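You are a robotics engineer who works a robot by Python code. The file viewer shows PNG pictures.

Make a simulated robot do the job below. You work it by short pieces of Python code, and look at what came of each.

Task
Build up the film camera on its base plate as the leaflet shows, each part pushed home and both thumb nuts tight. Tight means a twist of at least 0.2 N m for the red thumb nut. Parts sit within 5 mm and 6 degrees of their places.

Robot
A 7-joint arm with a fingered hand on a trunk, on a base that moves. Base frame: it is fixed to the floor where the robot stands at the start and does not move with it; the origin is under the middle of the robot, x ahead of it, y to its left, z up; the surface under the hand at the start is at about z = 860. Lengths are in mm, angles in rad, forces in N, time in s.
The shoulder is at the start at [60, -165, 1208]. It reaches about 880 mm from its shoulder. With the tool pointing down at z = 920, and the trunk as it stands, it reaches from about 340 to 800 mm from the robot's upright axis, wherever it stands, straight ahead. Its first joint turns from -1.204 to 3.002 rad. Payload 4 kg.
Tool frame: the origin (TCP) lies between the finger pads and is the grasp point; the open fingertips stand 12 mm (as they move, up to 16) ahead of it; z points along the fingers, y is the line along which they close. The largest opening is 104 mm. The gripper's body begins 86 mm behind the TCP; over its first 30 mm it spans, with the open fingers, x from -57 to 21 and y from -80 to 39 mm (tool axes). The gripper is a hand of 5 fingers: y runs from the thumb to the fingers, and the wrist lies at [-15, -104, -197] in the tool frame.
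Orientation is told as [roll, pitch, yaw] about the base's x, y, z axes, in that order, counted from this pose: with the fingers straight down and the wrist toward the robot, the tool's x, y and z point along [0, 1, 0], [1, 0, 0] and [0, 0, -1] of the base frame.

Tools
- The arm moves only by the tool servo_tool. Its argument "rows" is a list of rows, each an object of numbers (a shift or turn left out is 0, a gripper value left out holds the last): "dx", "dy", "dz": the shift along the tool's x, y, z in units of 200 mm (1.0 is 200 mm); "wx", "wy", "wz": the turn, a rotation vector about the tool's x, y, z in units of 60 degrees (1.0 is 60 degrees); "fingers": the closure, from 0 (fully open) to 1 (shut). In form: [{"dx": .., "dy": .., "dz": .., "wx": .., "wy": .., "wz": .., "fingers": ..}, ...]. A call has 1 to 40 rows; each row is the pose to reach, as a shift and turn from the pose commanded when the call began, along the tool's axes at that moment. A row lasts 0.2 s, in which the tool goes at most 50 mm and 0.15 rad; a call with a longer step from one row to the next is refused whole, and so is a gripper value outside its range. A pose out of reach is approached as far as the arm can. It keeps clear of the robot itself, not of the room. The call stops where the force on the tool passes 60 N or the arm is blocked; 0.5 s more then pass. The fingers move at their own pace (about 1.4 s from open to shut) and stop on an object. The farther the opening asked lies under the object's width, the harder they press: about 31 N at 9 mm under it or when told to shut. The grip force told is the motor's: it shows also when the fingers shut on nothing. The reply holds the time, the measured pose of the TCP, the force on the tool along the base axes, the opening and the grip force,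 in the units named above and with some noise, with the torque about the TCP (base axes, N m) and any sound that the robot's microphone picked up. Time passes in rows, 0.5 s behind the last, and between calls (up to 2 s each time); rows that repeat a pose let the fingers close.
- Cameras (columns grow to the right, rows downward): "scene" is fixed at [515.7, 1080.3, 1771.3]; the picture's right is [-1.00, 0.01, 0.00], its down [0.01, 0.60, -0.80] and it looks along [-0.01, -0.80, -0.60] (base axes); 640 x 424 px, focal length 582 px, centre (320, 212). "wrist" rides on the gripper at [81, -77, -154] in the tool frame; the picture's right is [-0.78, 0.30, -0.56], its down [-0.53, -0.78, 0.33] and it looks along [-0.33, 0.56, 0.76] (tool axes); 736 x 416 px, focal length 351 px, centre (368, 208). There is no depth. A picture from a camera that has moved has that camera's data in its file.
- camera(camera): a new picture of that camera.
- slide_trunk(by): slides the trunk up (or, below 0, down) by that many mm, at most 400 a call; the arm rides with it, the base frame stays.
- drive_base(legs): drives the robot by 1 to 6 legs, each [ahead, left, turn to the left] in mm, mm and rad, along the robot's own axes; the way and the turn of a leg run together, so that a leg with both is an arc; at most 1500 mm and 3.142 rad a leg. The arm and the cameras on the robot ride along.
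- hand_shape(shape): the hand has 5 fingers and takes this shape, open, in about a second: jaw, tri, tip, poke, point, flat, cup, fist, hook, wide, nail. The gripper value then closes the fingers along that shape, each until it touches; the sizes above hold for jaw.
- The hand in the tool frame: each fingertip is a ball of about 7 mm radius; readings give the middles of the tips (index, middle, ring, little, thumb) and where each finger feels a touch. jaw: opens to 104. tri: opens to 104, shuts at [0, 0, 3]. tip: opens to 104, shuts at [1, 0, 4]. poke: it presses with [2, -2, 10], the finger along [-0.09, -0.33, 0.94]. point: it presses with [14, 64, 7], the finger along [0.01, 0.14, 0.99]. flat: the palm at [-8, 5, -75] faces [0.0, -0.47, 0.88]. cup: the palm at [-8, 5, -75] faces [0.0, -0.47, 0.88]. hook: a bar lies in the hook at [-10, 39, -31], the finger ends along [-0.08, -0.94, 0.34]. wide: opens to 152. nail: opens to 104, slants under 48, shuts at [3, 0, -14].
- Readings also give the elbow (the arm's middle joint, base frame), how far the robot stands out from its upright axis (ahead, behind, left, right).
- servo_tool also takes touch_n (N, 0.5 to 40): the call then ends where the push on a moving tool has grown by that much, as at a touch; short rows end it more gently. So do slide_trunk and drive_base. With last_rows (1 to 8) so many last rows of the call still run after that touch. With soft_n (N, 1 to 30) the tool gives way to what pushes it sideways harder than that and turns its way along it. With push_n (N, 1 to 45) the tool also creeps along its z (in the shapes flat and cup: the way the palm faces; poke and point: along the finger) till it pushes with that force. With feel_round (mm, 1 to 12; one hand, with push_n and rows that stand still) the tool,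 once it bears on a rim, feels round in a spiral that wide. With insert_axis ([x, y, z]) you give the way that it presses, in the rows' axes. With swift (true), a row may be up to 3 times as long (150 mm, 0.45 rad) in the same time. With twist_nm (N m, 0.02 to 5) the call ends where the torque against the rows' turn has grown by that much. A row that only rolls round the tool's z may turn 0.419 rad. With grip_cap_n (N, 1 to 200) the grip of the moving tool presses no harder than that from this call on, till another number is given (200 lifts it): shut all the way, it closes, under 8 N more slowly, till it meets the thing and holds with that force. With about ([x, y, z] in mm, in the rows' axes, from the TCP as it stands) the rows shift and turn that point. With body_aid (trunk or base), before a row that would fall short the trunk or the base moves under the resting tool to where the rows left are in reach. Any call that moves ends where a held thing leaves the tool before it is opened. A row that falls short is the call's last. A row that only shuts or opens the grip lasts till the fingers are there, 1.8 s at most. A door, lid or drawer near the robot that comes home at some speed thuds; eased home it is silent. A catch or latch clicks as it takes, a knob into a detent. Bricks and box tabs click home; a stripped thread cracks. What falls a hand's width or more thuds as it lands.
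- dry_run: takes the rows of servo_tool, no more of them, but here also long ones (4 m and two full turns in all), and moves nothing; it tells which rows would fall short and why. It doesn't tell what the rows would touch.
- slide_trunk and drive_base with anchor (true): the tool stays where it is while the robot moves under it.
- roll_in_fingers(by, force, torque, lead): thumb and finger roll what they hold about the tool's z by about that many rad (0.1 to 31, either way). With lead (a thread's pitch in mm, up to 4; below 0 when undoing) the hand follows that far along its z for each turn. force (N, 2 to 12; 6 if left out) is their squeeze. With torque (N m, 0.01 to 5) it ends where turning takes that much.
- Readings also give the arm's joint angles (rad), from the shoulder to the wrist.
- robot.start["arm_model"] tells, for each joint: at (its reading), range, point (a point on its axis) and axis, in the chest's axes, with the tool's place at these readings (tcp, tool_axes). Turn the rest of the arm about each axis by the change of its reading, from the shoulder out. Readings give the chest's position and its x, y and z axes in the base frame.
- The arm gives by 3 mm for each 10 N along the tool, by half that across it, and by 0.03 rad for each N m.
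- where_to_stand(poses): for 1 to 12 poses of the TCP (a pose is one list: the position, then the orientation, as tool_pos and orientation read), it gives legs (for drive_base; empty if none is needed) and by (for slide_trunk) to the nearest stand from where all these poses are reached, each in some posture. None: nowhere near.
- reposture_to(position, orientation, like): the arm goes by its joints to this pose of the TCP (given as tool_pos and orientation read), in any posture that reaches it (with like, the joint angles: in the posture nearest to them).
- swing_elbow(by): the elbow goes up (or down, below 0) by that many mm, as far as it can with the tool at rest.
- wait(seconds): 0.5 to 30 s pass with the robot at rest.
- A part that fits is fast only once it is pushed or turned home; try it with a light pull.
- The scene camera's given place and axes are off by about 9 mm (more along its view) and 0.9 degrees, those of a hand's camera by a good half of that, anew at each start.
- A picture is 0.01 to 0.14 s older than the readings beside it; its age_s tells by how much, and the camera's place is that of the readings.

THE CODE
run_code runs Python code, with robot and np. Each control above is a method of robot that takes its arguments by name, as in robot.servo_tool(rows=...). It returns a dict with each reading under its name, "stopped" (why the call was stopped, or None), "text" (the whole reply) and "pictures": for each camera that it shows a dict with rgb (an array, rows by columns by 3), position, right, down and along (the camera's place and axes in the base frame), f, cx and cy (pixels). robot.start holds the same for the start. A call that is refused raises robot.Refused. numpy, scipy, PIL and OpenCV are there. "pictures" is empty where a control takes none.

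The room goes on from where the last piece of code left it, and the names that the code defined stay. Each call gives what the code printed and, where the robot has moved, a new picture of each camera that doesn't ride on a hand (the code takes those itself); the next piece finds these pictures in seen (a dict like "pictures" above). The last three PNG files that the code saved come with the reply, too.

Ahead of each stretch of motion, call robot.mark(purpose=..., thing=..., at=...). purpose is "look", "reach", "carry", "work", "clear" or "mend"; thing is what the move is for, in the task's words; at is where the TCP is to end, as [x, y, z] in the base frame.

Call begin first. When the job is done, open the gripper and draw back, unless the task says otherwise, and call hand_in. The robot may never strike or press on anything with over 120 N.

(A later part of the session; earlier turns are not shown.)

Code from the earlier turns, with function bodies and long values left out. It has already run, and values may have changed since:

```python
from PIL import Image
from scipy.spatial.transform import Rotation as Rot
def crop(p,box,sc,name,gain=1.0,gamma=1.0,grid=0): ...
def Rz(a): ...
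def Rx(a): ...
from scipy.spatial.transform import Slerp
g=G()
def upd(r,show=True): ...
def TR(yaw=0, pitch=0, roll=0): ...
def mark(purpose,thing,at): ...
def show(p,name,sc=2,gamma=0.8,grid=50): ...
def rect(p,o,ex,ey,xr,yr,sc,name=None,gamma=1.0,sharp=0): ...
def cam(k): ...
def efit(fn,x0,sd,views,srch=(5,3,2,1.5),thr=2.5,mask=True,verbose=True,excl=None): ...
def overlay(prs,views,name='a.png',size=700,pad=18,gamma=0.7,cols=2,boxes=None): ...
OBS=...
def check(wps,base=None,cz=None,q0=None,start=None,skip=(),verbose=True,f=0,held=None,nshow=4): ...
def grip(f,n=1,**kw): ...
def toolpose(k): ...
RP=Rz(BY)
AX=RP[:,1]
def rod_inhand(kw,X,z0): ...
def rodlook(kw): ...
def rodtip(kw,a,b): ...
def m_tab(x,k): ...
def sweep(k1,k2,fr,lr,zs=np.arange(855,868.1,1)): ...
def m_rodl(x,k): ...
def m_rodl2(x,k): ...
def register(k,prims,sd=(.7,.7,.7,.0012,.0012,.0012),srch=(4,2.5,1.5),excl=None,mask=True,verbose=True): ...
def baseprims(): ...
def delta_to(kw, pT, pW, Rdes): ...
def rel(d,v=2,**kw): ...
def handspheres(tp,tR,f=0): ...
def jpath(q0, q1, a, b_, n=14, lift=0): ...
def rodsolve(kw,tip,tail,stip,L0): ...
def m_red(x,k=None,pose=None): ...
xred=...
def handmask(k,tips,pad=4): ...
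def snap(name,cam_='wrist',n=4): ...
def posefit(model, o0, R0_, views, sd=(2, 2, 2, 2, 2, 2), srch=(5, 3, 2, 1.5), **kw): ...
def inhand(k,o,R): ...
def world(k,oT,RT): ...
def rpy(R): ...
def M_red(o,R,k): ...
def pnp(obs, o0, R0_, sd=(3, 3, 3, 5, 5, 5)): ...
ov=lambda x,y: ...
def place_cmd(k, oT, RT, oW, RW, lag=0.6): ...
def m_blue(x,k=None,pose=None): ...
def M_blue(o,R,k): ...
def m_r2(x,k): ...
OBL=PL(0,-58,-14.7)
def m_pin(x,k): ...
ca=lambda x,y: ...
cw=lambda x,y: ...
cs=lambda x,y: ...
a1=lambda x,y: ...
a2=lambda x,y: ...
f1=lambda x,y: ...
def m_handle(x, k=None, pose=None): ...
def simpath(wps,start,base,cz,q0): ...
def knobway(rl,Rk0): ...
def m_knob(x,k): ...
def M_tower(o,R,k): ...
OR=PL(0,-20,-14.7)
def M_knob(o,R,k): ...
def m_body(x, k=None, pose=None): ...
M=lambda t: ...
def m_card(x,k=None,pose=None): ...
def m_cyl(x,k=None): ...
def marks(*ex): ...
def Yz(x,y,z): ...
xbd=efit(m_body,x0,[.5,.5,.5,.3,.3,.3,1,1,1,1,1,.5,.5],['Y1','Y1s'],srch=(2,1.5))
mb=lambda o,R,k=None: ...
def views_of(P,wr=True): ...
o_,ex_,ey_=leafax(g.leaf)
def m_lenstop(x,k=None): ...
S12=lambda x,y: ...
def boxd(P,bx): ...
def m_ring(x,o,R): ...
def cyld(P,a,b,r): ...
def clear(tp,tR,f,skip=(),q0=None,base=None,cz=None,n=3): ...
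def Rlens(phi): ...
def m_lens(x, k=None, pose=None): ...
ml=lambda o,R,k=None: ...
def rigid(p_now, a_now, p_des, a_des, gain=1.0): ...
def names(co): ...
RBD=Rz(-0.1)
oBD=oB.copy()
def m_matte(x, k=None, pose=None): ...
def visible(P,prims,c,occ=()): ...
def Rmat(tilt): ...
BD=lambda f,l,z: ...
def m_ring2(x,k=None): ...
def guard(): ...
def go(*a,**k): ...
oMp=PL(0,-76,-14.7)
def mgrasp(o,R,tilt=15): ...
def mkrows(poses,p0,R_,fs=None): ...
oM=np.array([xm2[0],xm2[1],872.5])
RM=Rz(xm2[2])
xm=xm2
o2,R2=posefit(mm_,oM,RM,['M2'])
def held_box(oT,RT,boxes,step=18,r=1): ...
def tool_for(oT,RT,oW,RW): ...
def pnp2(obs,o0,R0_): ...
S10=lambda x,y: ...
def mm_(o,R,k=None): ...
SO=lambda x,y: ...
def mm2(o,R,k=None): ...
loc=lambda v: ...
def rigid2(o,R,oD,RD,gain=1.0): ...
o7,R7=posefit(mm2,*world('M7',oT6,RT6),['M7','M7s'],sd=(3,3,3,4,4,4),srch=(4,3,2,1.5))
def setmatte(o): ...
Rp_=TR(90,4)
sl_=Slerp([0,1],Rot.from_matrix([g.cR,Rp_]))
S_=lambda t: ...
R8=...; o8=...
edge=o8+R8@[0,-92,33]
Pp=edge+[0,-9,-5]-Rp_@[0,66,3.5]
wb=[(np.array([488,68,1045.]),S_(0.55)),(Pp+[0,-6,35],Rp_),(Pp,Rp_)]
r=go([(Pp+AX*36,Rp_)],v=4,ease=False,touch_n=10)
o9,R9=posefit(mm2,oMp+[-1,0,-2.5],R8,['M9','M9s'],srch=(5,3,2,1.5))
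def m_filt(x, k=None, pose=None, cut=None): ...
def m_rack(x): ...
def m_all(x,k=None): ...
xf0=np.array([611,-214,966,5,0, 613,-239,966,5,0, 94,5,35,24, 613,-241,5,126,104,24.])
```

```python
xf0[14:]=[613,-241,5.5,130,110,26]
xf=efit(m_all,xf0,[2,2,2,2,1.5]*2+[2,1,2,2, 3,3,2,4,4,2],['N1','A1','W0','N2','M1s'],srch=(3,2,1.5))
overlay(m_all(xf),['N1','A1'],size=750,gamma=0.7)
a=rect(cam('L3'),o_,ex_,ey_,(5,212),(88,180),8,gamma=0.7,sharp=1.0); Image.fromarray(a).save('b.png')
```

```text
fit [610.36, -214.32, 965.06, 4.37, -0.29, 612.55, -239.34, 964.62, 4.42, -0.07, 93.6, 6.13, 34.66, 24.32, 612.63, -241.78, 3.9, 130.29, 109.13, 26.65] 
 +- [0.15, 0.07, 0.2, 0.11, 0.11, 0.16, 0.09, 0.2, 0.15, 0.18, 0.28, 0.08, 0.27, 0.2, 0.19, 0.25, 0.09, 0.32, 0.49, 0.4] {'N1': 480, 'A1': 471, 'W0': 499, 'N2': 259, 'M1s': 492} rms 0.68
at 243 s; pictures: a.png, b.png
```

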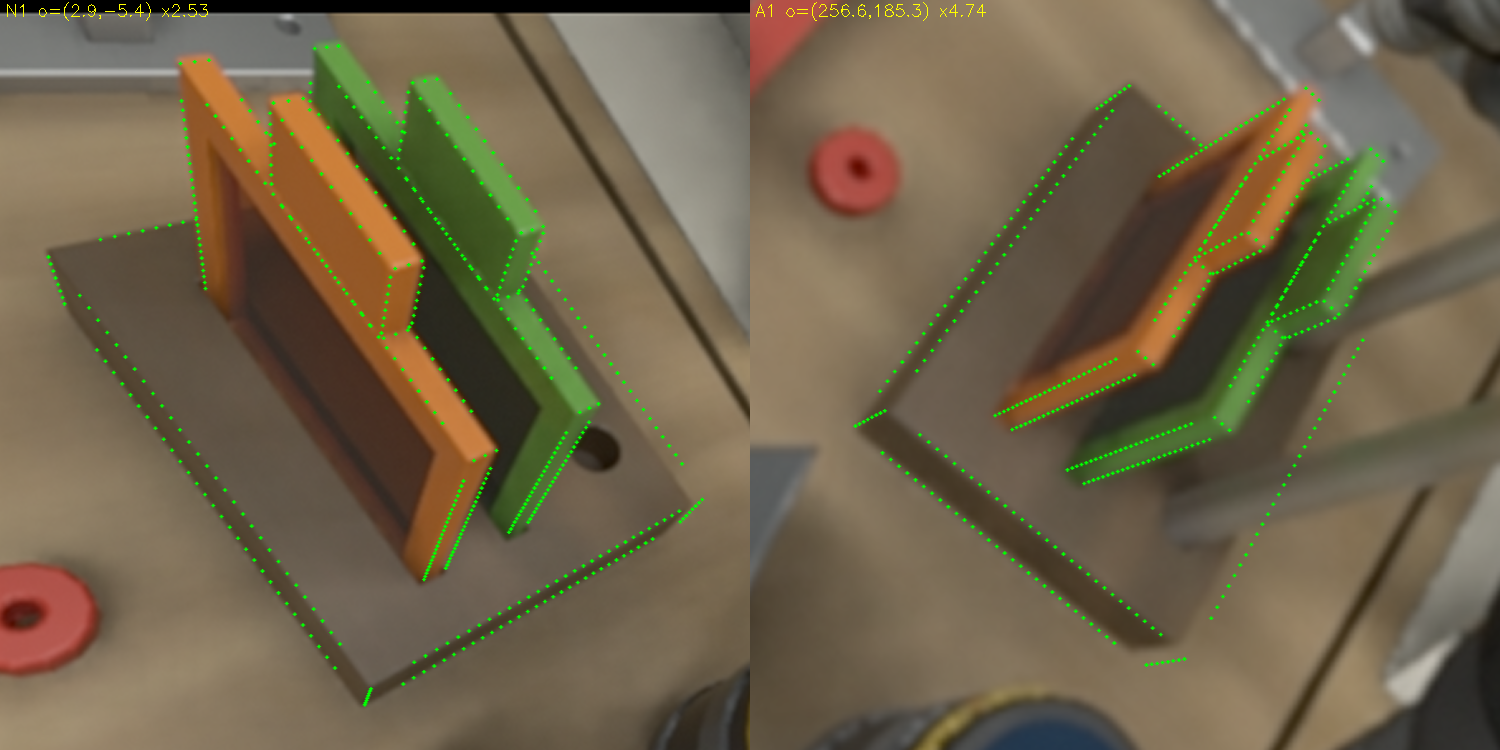

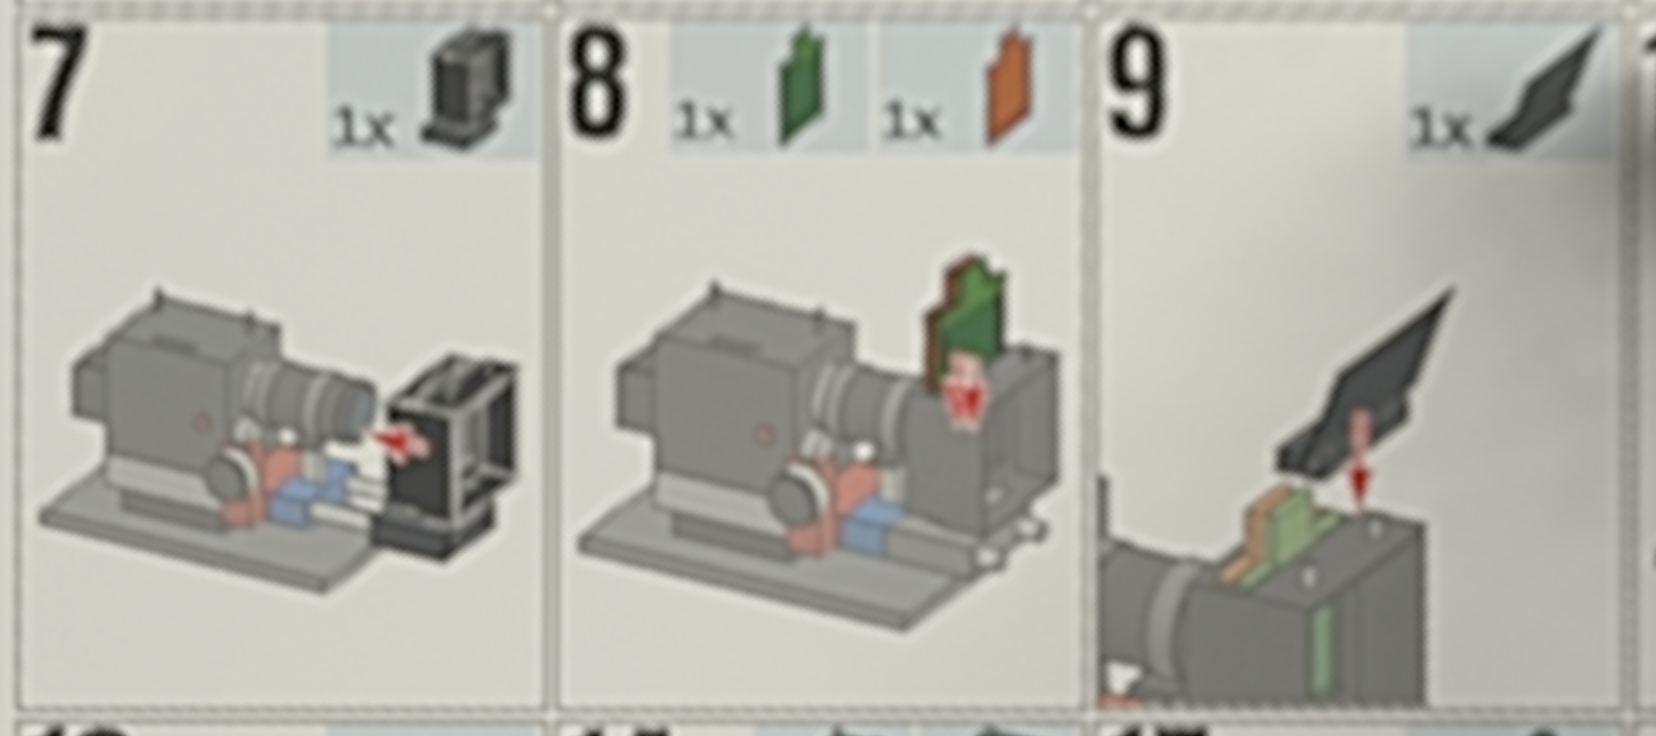

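```python
def m_slots(x,o,R):
    y1,y2,w,L,cx=x; P=[]; zt=xm[10]; W_=lambda a,b:o+R@np.array([a,b,zt])
    for y in(y1,y2):
        P+=[('line',W_(cx-L/2,y+s*w/2),W_(cx+L/2,y+s*w/2)) for s in((-1,1) if y==y1 else (1,))]+[('line',W_(cx+s*L/2,y-w/2),W_(cx+s*L/2,y+w/2)) for s in(-1,1)]
    return P
xs=efit(lambda x,k:m_slots(x,*{'M1':(oM,RM),'M2':(o2,R2)}[k]),[-37.5,-48.7,6.5,95,0.5],[1,1,1,2,1],['M1','M2'],srch=(2,1.5,1))
overlay(lambda k:m_slots(xs,*{'M1':(oM,RM),'M2':(o2,R2)}[k]),['M1','M2'],size=800,gamma=0.5)
```

```text
fit [-37.39, -48.29, 6.46, 94.3, 0.57] 
 +- [0.1, 0.17, 0.21, 0.56, 0.28] {'M1': 102, 'M2': 69} rms 0.45
at 243 s; pictures: a.png
```

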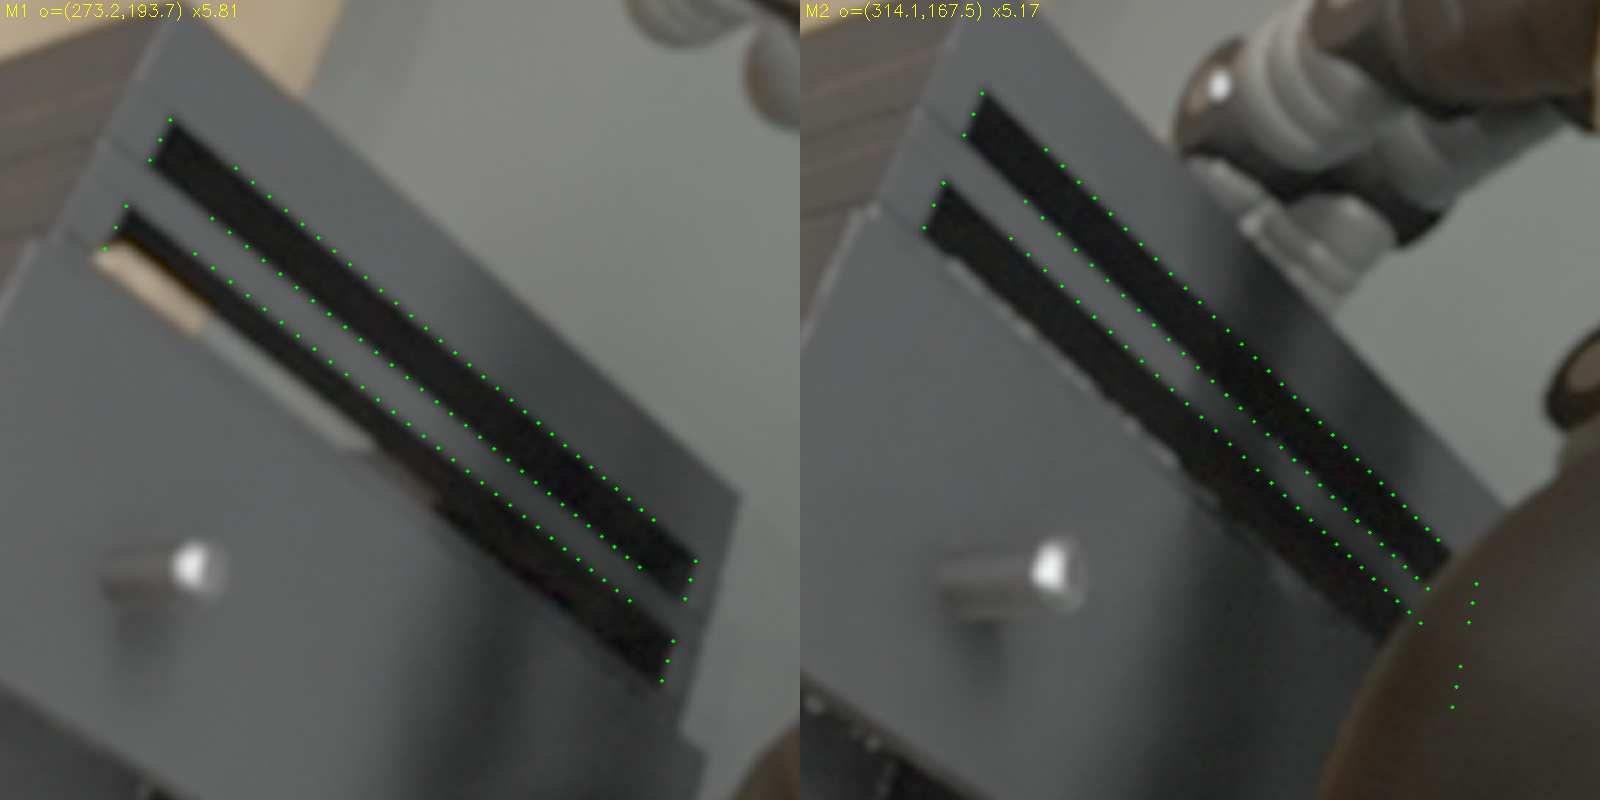

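```python
def fpose(i): x=xf[5*i:5*i+5]; return np.array(x[:3]),Rz(x[3])@Rx(x[4])
xF=np.r_[np.zeros(5),xf[10:14],96.]
OBS['rack']=(np.array([xf[14],xf[15],860]),Rz(xf[16]),[-66,-55,0],[66,55,27]); OBS.pop('filt'); OBS.pop('tabs')
for i,n in enumerate(('orange','green')):
    o,R=fpose(i); OBS[n]=(o,R,[-47,-3,-80],[47,3,0]); OBS[n+'T']=(o,R,[-17.5,-3,0],[17.5,3,24.5])
oF,RF=fpose(0); Gf=oF+RF@[0,0,17.7]; Rf=TR(4.4)
slot=lambda i:g.matte[0]+g.matte[1]@[0,xs[i],xm[10]]
print(Gf,slot(0),slot(1))
g.shape='tip'
wa=[(g.cp+[0,-22,6],g.cR),(np.array([520,10,1030.]),TR(70)),(Gf+[-15,45,55],TR(12)),(Gf+[0,0,35],Rf)]
q=check(wa,f=0.2); go(wa,dry=True)
wc=[(Gf,Rf),(Gf+[0,0,45],Rf),([560,-40,1130],TR(2)),(slot(0)+[0,-20,150],TR(0.5)),(slot(0)+[0,0,122],TR(0.5)),(slot(0)+[0,0,20],TR(0.5))]
for cz in(1225,1300): check(wc,start=wa[-1],q0=q,cz=cz,f=0.7,skip=('orange','orangeT'))
go(wa+wc,dry=True)
g.shape='tri'
```

```text
[ 610.34860627 -214.23092797  982.76260157] [ 498.07192589  210.98258157 1045.98754514] [ 498.16539723  200.08904485 1045.86697371]
ik err 0.000 margin (0.56, 4) q [ 0.66  1.57 -0.69  1.73  1.31 -0.94  0.43] elbow [ 207. -350. 1225.]
    arm [('matte', 83, 22, 0.0), ('mpins2', 94, 22, 0.0), ('greenT', 101, 22, 0.95), ('orangeT', 101, 22, 0.95)]
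    hand [('matte', 18, 0, 0.0), ('rodN', 28, 0, 0.0), ('rodF', 30, 0, 0.0), ('orangeT', 31, 0, 0.95)]
15 rows: every row is in reach
fingertips at the last pose, as now bent (base frame): [[540.0, -440.0, 1014.0], [531.0, -456.0, 1012.0], [468.0, -452.0, 1072.0], [462.0, -462.0, 1078.0], [425.0, -412.0, 1015.0]]
ik err 0.000 margin (0.02, 6) q [ 1.32  0.54 -1.17  2.07  0.82 -1.93  1.49] elbow [ 424. -107. 1159.]
    arm [('mpins', 75, 22, 0.97), ('greenT', 80, 22, 0.03), ('matte', 86, 22, 0.97), ('mpins2', 94, 22, 0.97)]
    hand [('matte', 4, 0, 0.97), ('greenT', 15, 52, 0.03), ('lens', 25, 0, 0.97), ('mpins', 27, 52, 0.97)]
ik err 0.000 margin (0.02, 6) q [ 1.06  0.53 -1.13  2.07  0.57 -1.88  1.42] elbow [ 400. -109. 1162.]
    arm [('mpins', 75, 22, 0.97), ('greenT', 80, 22, 0.03), ('matte', 86, 22, 0.97), ('mpins2', 94, 22, 0.97)]
    hand [('matte', 4, 0, 0.97), ('greenT', 15, 52, 0.03), ('lens', 25, 0, 0.97), ('mpins', 27, 52, 0.97)]
32 rows: every row is in reach
fingertips at the last pose, as now bent (base frame): [[598.0, -8.0, 1060.0], [588.0, -23.0, 1058.0], [525.0, -15.0, 1119.0], [519.0, -24.0, 1125.0], [485.0, 28.0, 1062.0]]
at 243 s; pictures: scene
```

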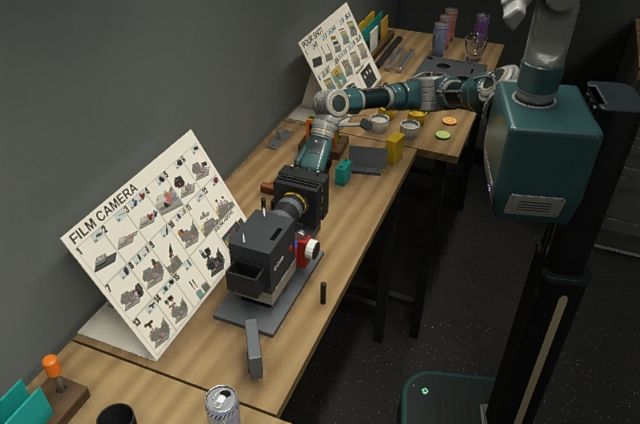

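```python
Rf=TR(4.4,0,12); Gf=oF+RF@[0,0,14]-Rf@[1,0,3.7]; print(Gf)
mark('reach','orange filter',Gf)
r=go([(g.cp+[0,-20,5],g.cR),(np.array([520,15,1020.]),TR(72,0,3))],v=35,rnd=15)
r=upd(robot.hand_shape(shape='tip')); g.shape='tip'; g.f=0; print(r['fingertips'])
wa=[(Gf+[-15,45,55],TR(12,0,10)),(Gf+[0,0,30],Rf)]
check(wa,f=0.3)
r=go(wa,v=42,f=0.46,fspan=(0,0.7)); print(r['fingertips'])
snap('G1'); overlay(m_all(xf),['G1'],size=900)
```

```text
[ 610.48410643 -215.99202383  982.47388417]
t 245.3 p [ 520.1   18.  1019.4] rpy [ 3.1  0.2 72.2] F [ 0.1  0.5 -0.4] T [0.01 0.01 0.04] open 102.2 grip 0.1 | stop: None
    joints allow a turn about the tool's z of: [2.967, -2.793] | stops so far: 1
t 246.2 p [ 520.1   18.2 1019.4] rpy [ 3.1  0.2 72.2] F [ 0.1 -0.4  0.4] T [0.01 0.04 0.04] open 103.4 grip 0.0 | stop: None
    stops so far: 1
[[0.5, 57.3, 2.4], [-9.0, -3.8, -42.2], [-24.7, -7.6, -54.5], [-35.7, -8.8, -60.9], [-0.2, -60.1, 2.3]]
ik err 0.000 margin (0.62, 4) q [ 0.59  1.61 -0.7   1.63  1.65 -0.79  0.26] elbow [ 200. -352. 1236.]
    arm [('greenT', 90, 22, 0.94), ('orangeT', 95, 22, 0.94), ('green', 112, 22, 0.94), ('orange', 116, 22, 0.94)]
    hand [('orangeT', 24, 0, 0.94), ('greenT', 31, 52, 0.94), ('orange', 36, 0, 0.94), ('green', 41, 52, 0.94)]
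t 249.8 p [ 611.4 -214.8 1012.4] rpy [11.7  0.   4.8] F [ 0.2 -0.7 -0.1] T [-0.04  0.02 -0.03] open 54.6 grip 0.0 | stop: None
    joints allow a turn about the tool's z of: [3.142, -1.92] | stops so far: 1
[[-0.5, 34.7, 3.8], [-8.8, -3.8, -47.0], [-24.7, -7.6, -54.5], [-37.8, -8.3, -61.5], [0.4, -36.2, 3.1]]
at 250 s; pictures: scene, a.png
```

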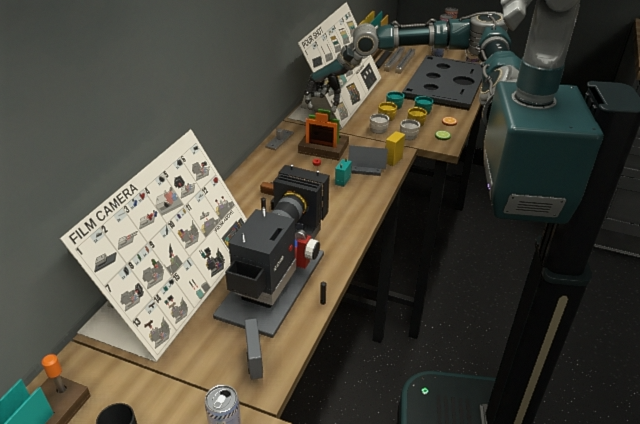

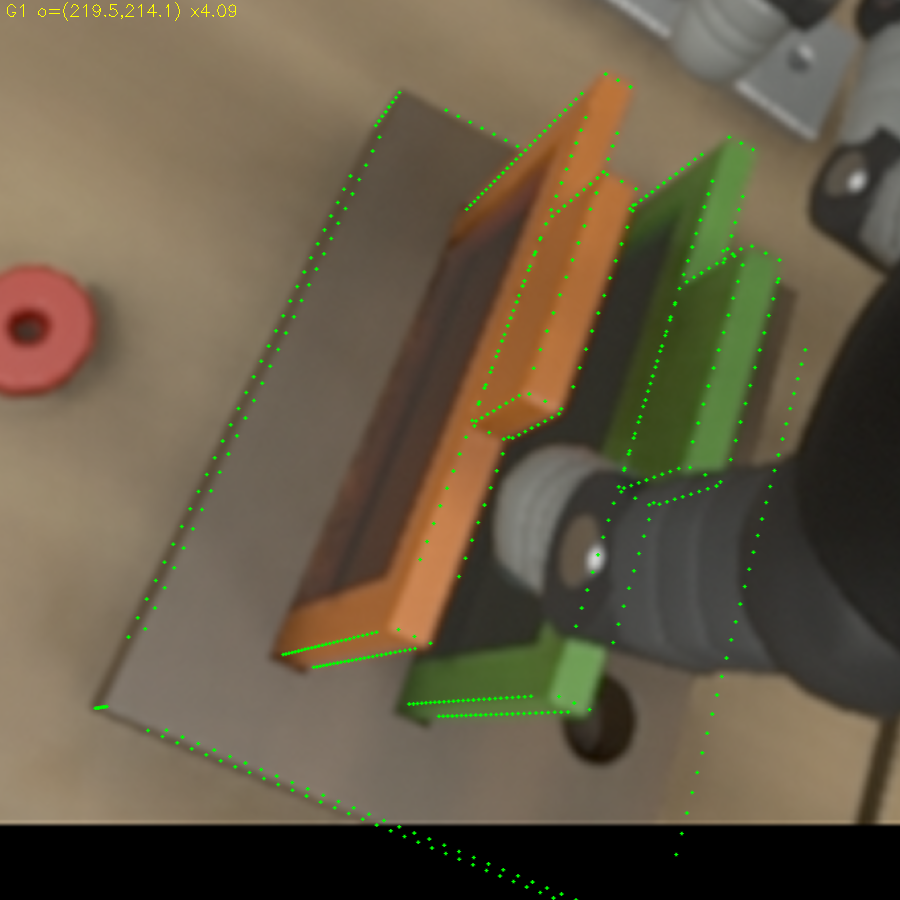

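```python
def mf(o,R,k=None): return m_filt(xF,k,(o,R))
g.occ=m_rack(xf[14:20])
o1,R1=posefit(mf,oF,RF,['G1'],sd=(1,1,.5,.3,.3,.5),srch=(2.5,1.5)); print(o1-oF)
tipmid=np.array([0,-0.5,3.5])
Gf=o1+R1@[0,0,14]-Rf@tipmid
r=go((Gf-(g.p-g.cp)*0.7,Rf),v=12)
snap('G2'); o2,R2=posefit(mf,o1,R1,['G2'],sd=(1,1,.5,.3,.3,.5),srch=(2.5,1.5)); tp,tR=toolpose('G2')
tl=[((tp+tR@np.array(t)-o2)@R2).round(1) for t in(r['fingertips'][0],r['fingertips'][4])]; print(tl)
if max(abs(tl[0][1]),abs(tl[1][1]))<1.3:
    r=grip(1.0,grip_cap_n=10); print(r['fingertips'])
    snap('G3'); o3,R3=posefit(mf,o2,R2,['G3'],sd=(1,1,.5,.5,.5,1),srch=(2.5,1.5)); tp,tR=toolpose('G3')
    print([((tp+tR@np.array(t)-o3)@R3).round(1) for t in(r['fingertips'][0],r['fingertips'][4])])
    overlay(mf(o3,R3),['G3'],size=800)
```

```text
fit [-0.39, 0.27, -0.07, 0.17, -0.49, -0.29] 
 +- [0.27, 0.19, 0.78, 0.28, 0.31, 0.24] {'G1': 176} rms 0.55
[-0.39455059  0.27495879 -0.06718192]
t 251.2 p [ 609.7 -214.3  981.7] rpy [11.7  0.1  4.8] F [0.5 0.3 0. ] T [-0.03 -0.   -0.02] open 54.6 grip 0.1 | stop: None
    joints allow a turn about the tool's z of: [3.142, -1.92] | stops so far: 1
fit [-0.69, -0.69, -0.23, 0.02, 0.06, -0.2] 
 +- [0.3, 0.24, 0.8, 0.32, 0.31, 0.34] {'G2': 157} rms 0.51
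[array([35.4,  1.1, 12.5]), array([-35.5,   0.7,  14.1])]
t 252.7 p [ 609.7 -214.4  981.8] rpy [11.7  0.1  4.8] F [-0.3  0.4 -0.3] T [ 0.01 -0.01 -0.01] open 32.3 grip 10.2 | stop: None
    mean force: [0.03, 0.02, -0.08] | touch: [[0.7, 16.9, 4.6], -, -, -, [0.0, -18.6, 4.0]] | joints allow a turn about the tool's z of: [3.142, -1.92] | stops so far: 1
[[-0.4, 22.3, 3.3], [-8.9, -4.5, -48.5], [-25.2, -6.7, -57.4], [-36.2, -8.3, -63.0], [0.2, -24.4, 3.3]]
fit [-0.46, -0.16, -0.23, -0.04, -0.05, 0.36] 
 +- [0.29, 0.25, 0.91, 0.36, 0.41, 0.3] {'G3': 118} rms 0.45
[array([23.5,  0.8, 13.4]), array([-23.2,   1. ,  14.1])]
at 253 s; pictures: scene, a.png
```

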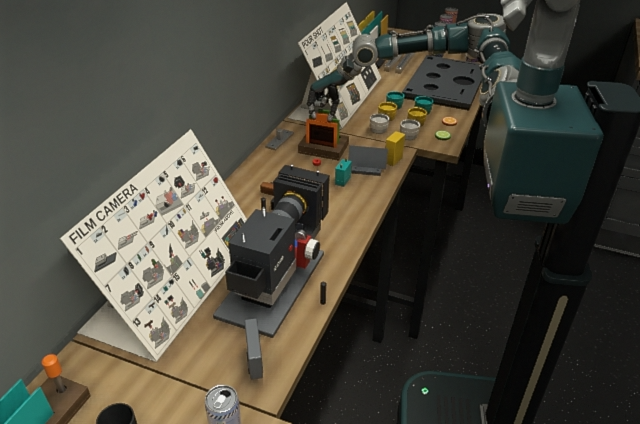

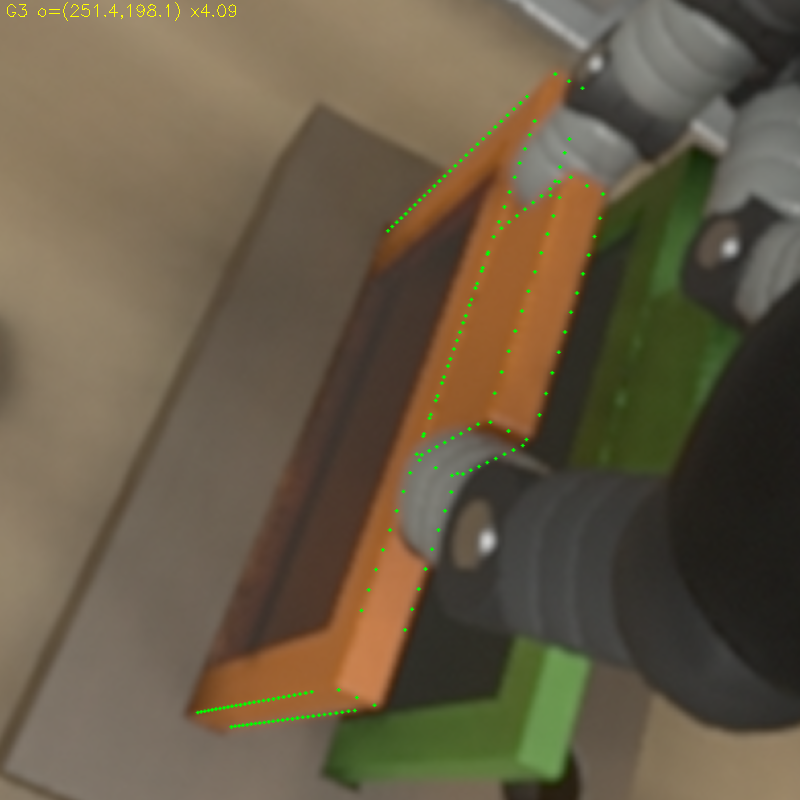

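```python
oTf,RTf=inhand('G3',o3,R3); print(oTf.round(1))
RM9=g.matte[1]; RS=Rz(0.2)@Rx(0.6)
Pf,Rfp=tool_for(oTf,RTf,slot(0)+RS@[0,0,2],RS); print(Pf)
mark('carry','orange filter',Pf)
r=go((g.cp+[0,0,32],g.cR),v=5,ease=False,touch_n=5)
if not r['stopped'] and 29<r['opening']<35:
    hf=held_box(oTf,RTf,[([-47,-3,-101],[47,3,0])],step=12)
    wc=[(g.cp+[-3,8,35],g.cR),([550,-20,1170],Rfp),(Pf+[0,-45,128],Rfp),(Pf+[0,0,122],Rfp),(Pf+[0,0,109],Rfp)]
    check(wc,held=hf,f=0.7,skip=('orange','orangeT'))
    r=go(wc,v=40,rnd=25,hold=1); print(g.q)
    snap('G4'); snap('G4s','scene',8); show(cam('G4'),'b.png',2,gamma=0.7)
    g.occ=[]
    overlay(lambda k:mf(*world('G4',oTf,RTf))+m_matte(xm,k,g.matte)[1:]+m_slots(xs,*g.matte),['G4','G4s'],size=850,gamma=0.6)
```

```text
[-3.8 -1.1 16.6]
[ 499.32455202  211.12566238 1064.96433721]
t 254.6 p [ 612.2 -212.4 1015.1] rpy [11.7  0.   4.8] F [ 0.2  0.3 -1.4] T [-0.02 -0.01  0.03] open 30.8 grip 10.2 | stop: None
    touch: [[-0.3, 17.3, 3.1], -, -, -, [-0.6, -19.7, 1.5]] | joints allow a turn about the tool's z of: [3.142, -1.92] | stops so far: 1
ik err 0.000 margin (0.06, 6) q [ 1.4   0.57 -0.91  2.06  1.01 -1.94  1.48] elbow [ 427. -115. 1190.]
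    arm [('greenT', 102, 22, 0.0), ('green', 125, 22, 0.0), ('leaf2_10', 142, 22, 0.0), ('leaf2_11', 143, 22, 0.0)]
    hand [('greenT', 33, 52, 0.0), ('green', 54, 52, 0.0), ('mpins2', 107, 0, 0.96), ('leaf2_10', 107, 48, 0.0)]
    held [('matte', 6, 0, 0.96), ('mpins', 10, 9, 0.83), ('mpins2', 10, 54, 0.83), ('rack', 20, 0, 0.0)]
t 257.9 p [ 500.6  212.5 1172.7] rpy [12.4  0.9  0.9] F [-0.   0.9 -1.1] T [0.03 0.01 0.  ] open 30.2 grip 9.6 | stop: None
    touch: [[0.4, 17.2, 4.5], -, -, -, [-1.4, -18.6, 2.7]] | joints allow a turn about the tool's z of: [2.094, -4.189] | stops so far: 1
[ 1.47   0.569 -1.007  2.056  1.04  -1.894  1.536]
at 258 s; pictures: scene, b.png, a.png
```

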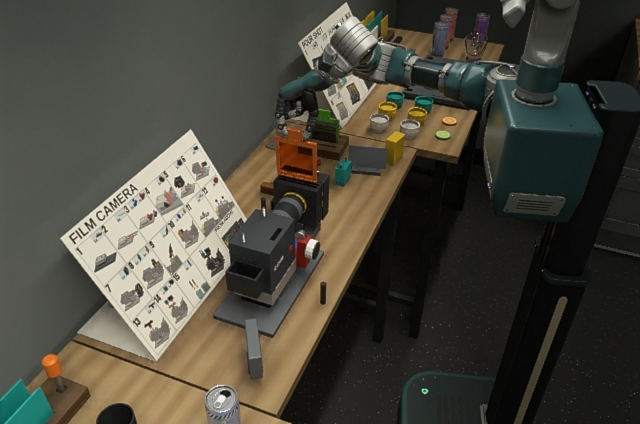

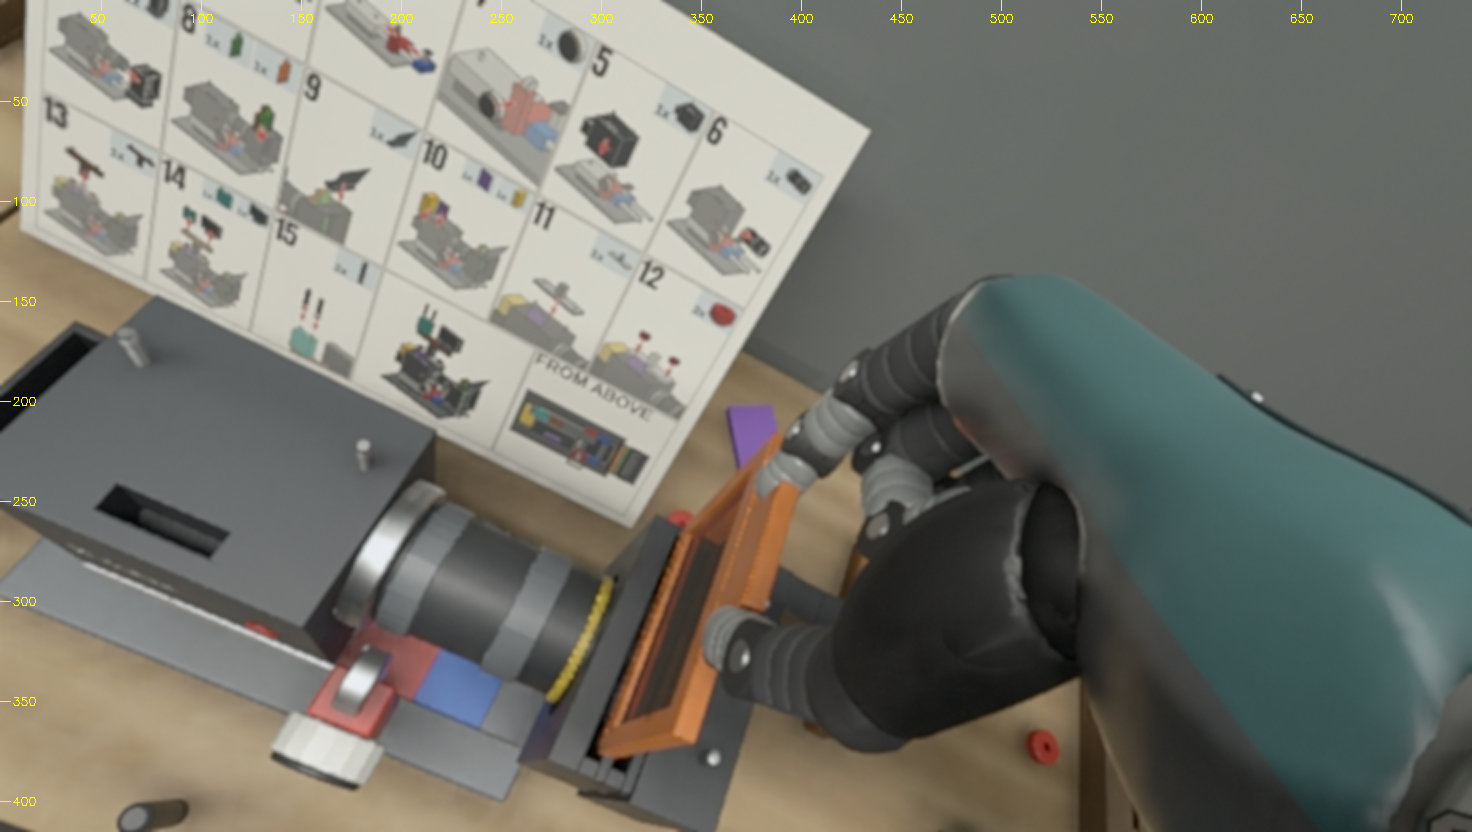

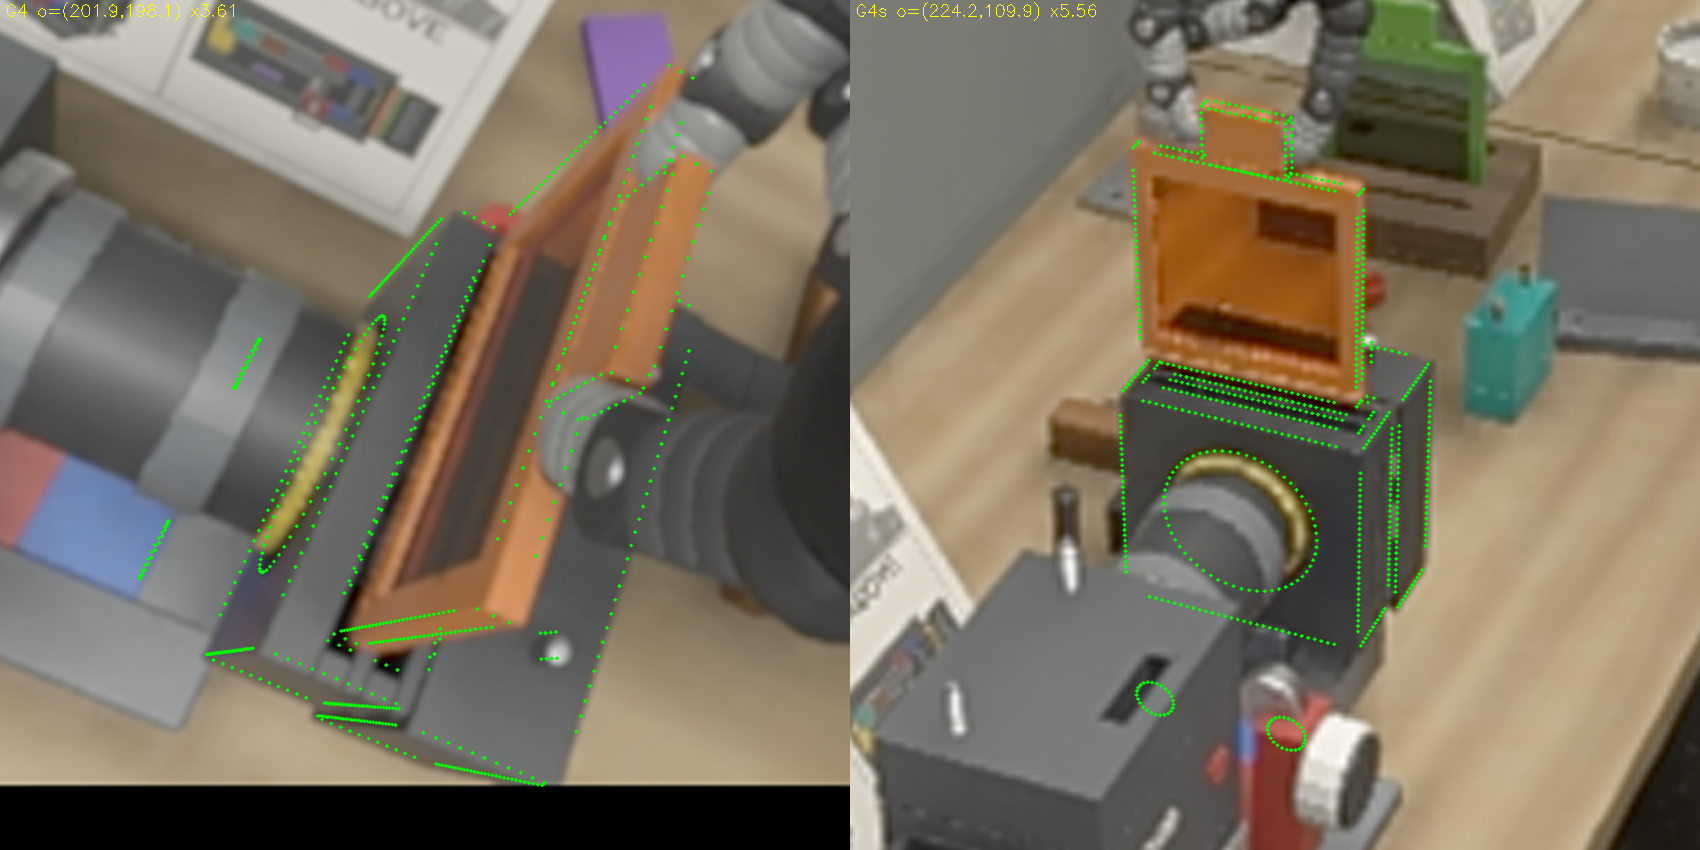

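```python
def mtop(o,R,k=None): return m_matte(xm,k,(o,R))[1:3]+m_slots(xs,o,R)
def fitF(k,o,R,H=None,sd=(2,2,2,2,3,2),srch=(5,3,2,1.5,1.2),views=None):
    P=lambda x:(o+x[:3],Rot.from_rotvec(x[3:6],degrees=True).as_matrix()@R)
    x=efit(lambda x,kk:m_filt(np.r_[xF[:9],x[6]],kk,P(x)),np.r_[np.zeros(6),xF[9]],list(sd)+[H or 0],views or [k],srch=srch); return P(x),x[6]
def slotrel(oF_,RF_,oM_,RM_,i):
    s=oM_+RM_@[xs[4],xs[i],xm[10]]
    return [((oF_+RF_@[a,0,-xF[9]]-s)@RM_-[a,0,0]).round(2) for a in(-46.8,46.8)],Rot.from_matrix(RM_.T@RF_).as_euler('xyz',degrees=True).round(2)
g.occ=[]; register('G4',m_body(xbd,pose=(oBD,RBD))+m_red(xred,'G4',(OR,RP))[1:2],sd=(1,1,1,.002,.002,.002))
(o4,R4),H=fitF('G4',*world('G4',oTf,RTf),H=4,views=['G4','G4s']); xF[9]=H
g.occ=mf(o4,R4); oMm,RMm=posefit(mtop,*g.matte,['G4','G4s'],sd=(1,1,1,.5,.5,.5),srch=(3,2,1.5,1)); g.occ=[]
print(oMm.round(1),Rot.from_matrix(RMm).as_euler('xyz',degrees=True).round(2)); print(slotrel(o4,R4,oMm,RMm,0))
overlay(lambda k:mf(o4,R4)+mtop(oMm,RMm),['G4'],size=1200,gamma=0.6,boxes={'G4':(260,235,400,400)})
```

```text
registered G4 [ 0.35  0.14 -0.51] [-0.03  0.03 -0.12]
fit [-0.61, 0.21, 1.46, -0.21, 1.53, -1.0, 95.7] 
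 +- [0.26, 0.19, 0.5, 0.17, 0.27, 0.22, 0.84] {'G4': 156, 'G4s': 227} rms 0.61
fit [-0.64, -0.9, -0.37, -0.1, 0.02, -0.42] 
 +- [0.27, 0.39, 0.33, 0.19, 0.13, 0.15] {'G4': 259, 'G4s': 343} rms 0.49
[497.1 249.  912.3] [0.53 0.02 0.07]
([array([-2.08,  3.17, 16.47]), array([-2.14,  1.9 , 13.55])], array([-0.4 ,  1.79, -0.78]))
at 258 s; pictures: a.png
```

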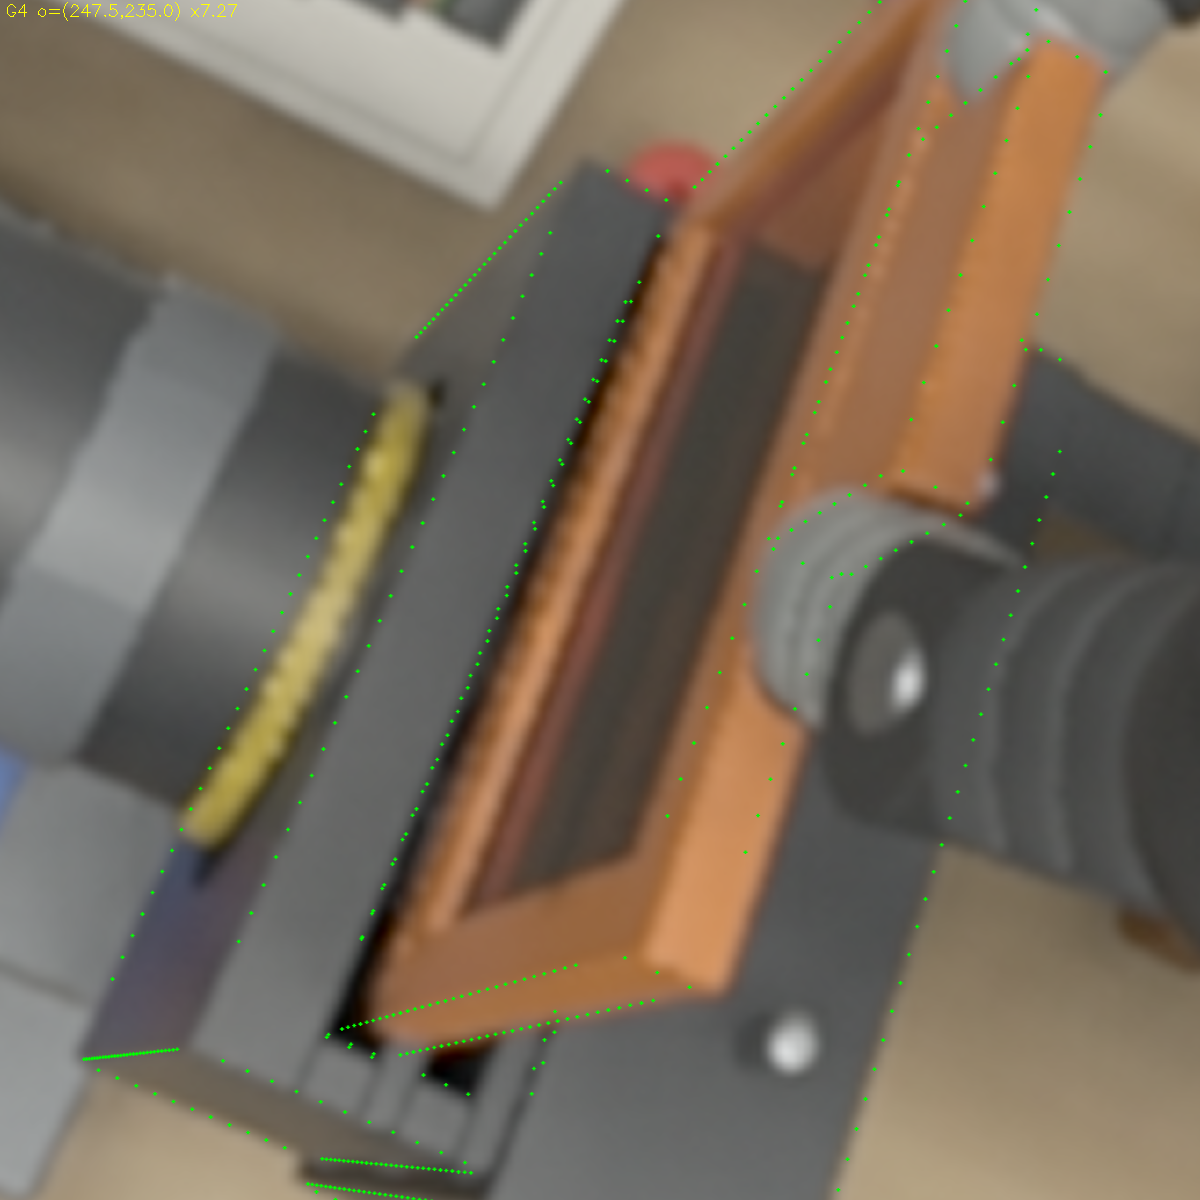

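```python
def chroma(k,w,gain=2.0,name=None):
    p=dict(g.pics[k]); a=p['flt'].astype(np.float32)@np.array(w,np.float32); a=np.clip(a*gain+30,0,255); p['flt']=np.repeat(a[...,None],3,2); p['rgb']=p['flt'].astype(np.uint8); p.pop('im',None); p.pop('_im',None)
    n=name or k+'c'; g.pics[n]=p
    if k in g.cal['view']: g.cal['view'][n]=g.cal['view'][k]
    return n
chroma('G4',(1,0,-1),1.5); chroma('G4s',(1,-0.7,-0.3),2.5)
print([k for k in g.pics['G4']])
crop(cam('G4'),(285,340,335,395),16,'a.png',gamma=0.6); crop(cam('G4s'),(268,165,325,195),16,'b.png',gamma=0.6)
overlay(lambda k:mf(o4,R4),['G4c','G4sc'],size=800,gamma=1,name='c.png')
```

```text
['position', 'right', 'down', 'along', 'f', 'cx', 'cy', 'age_s', 'rgb', 'flt', 'tp', 'tR', 'cam', 'tips', 'nom', 'mask', 'gim']
at 258 s; pictures: a.png, b.png, c.png
```

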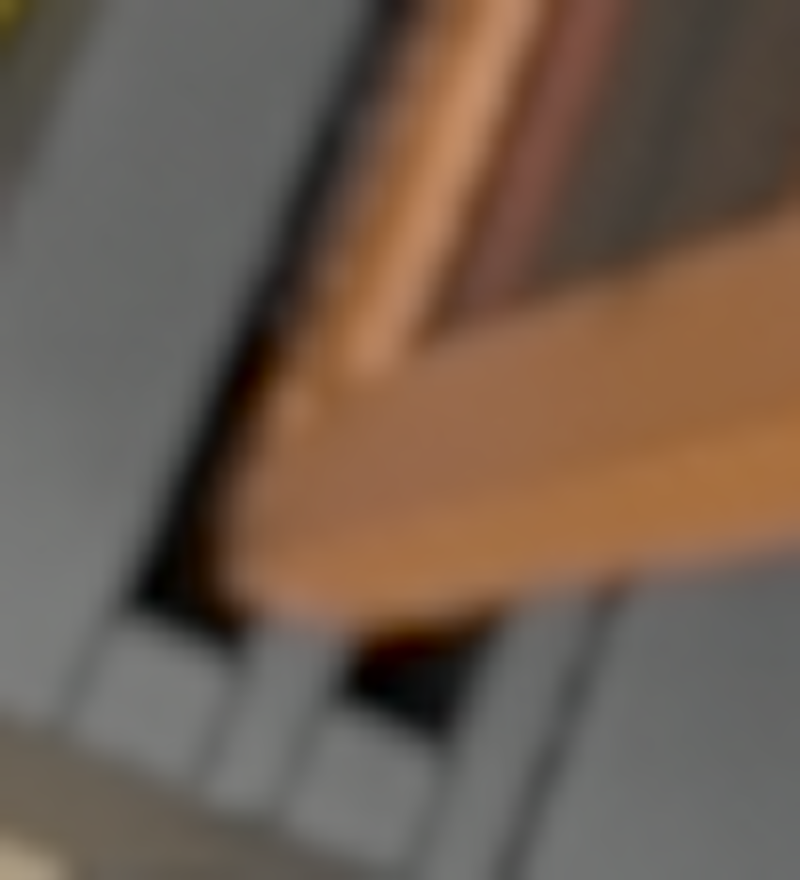

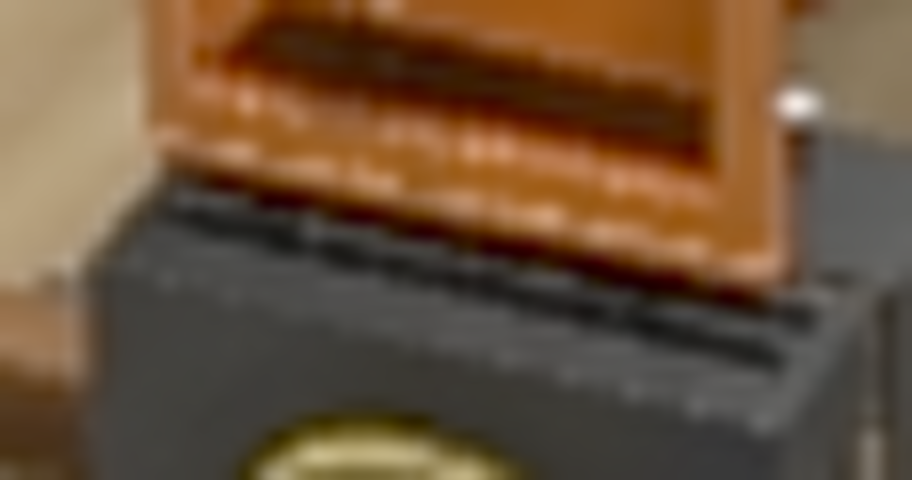

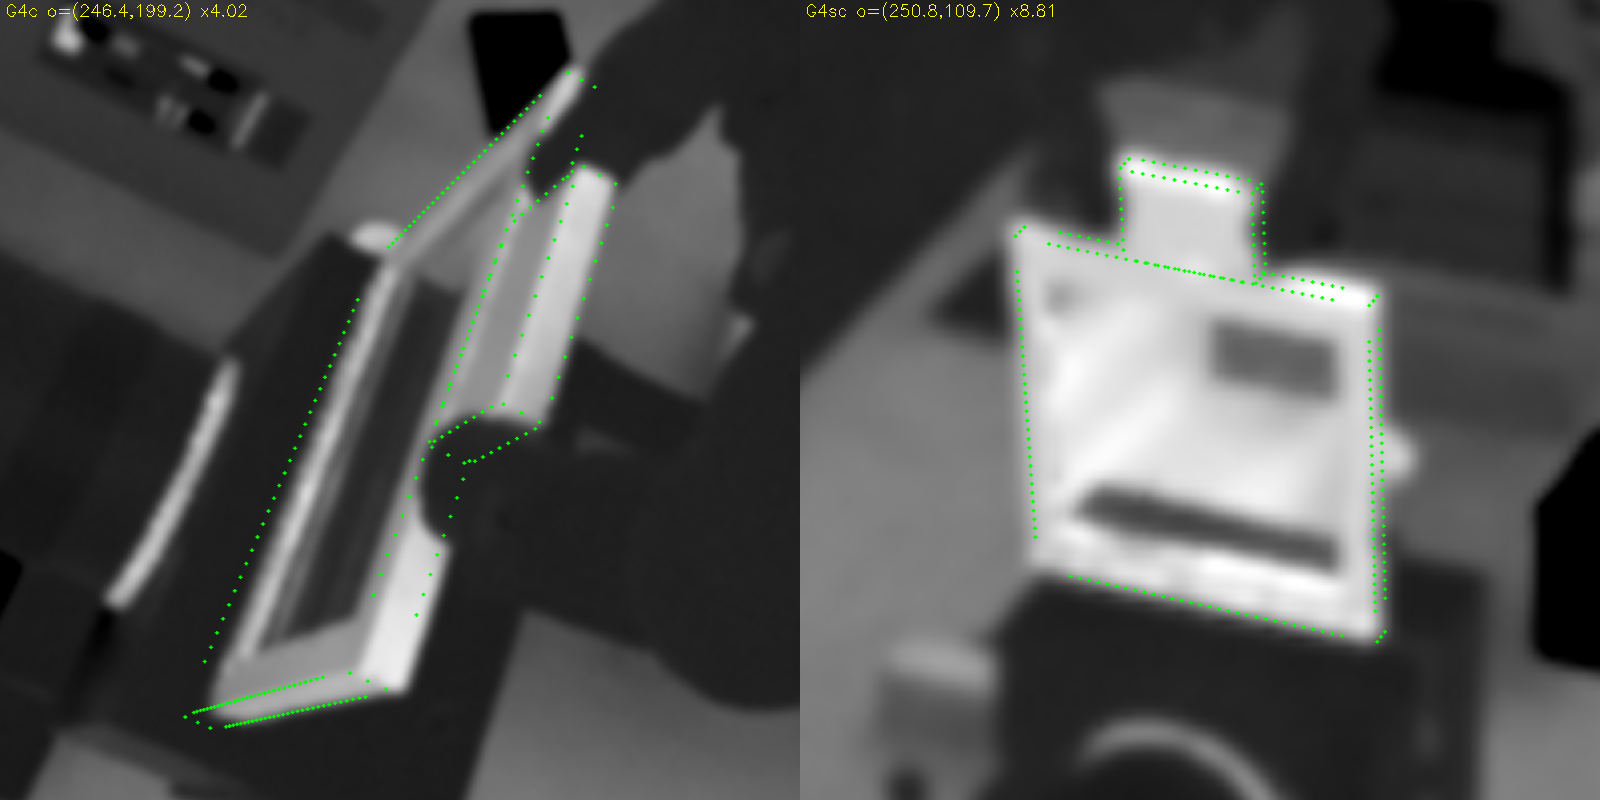

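```python
def chroma(k,w,gain=2.0,name=None):
    p=dict(g.pics[k]); a=p['flt'].astype(np.float32)@np.array(w,np.float32); a=np.clip(a*gain+30,0,255); p['flt']=np.repeat(a[...,None],3,2); p['rgb']=p['flt'].astype(np.uint8); p.pop('gim',None)
    n=name or k+'c'; g.pics[n]=p
    if k in g.cal['view']: g.cal['view'][n]=g.cal['view'][k]
    return n
chroma('G4',(1,0,-1),1.5); chroma('G4s',(1,-0.7,-0.3),2.5)
(o4b,R4b),H=fitF('G4',o4,Rx(-2.2)@R4,H=2,views=['G4c','G4sc'],srch=(2.5,1.5,1.2)); xF[9]=H; print(slotrel(o4b,R4b,oMm,RMm,0))
(o4c,R4c),H=fitF('G4',o4b,R4b,H=1,views=['G4','G4s'],srch=(1.2,1)); xF[9]=H; print(slotrel(o4c,R4c,oMm,RMm,0))
overlay(lambda k:mf(o4c,R4c)+mtop(oMm,RMm),['G4'],size=1200,gamma=0.6,boxes={'G4':(270,210,410,400)})
```

```text
fit [0.7, -0.36, 0.19, 0.63, -0.99, 1.25, 98.91] 
 +- [0.29, 0.22, 0.7, 0.17, 0.29, 0.21, 0.97] {'G4c': 149, 'G4sc': 182} rms 0.66
([array([ 0.27, -0.95, 12.65]), array([ 0.26, -0.26, 11.37])], array([-1.97,  0.78,  0.42]))
fit [-0.19, -0.01, -0.24, 0.24, -0.14, -0.13, 97.59] 
 +- [0.22, 0.19, 0.5, 0.15, 0.24, 0.21, 0.79] {'G4': 165, 'G4s': 221} rms 0.54
([array([ 0.33, -0.41, 13.59]), array([ 0.33,  0.08, 12.55])], array([-1.74,  0.64,  0.3 ]))
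at 258 s; pictures: a.png
```

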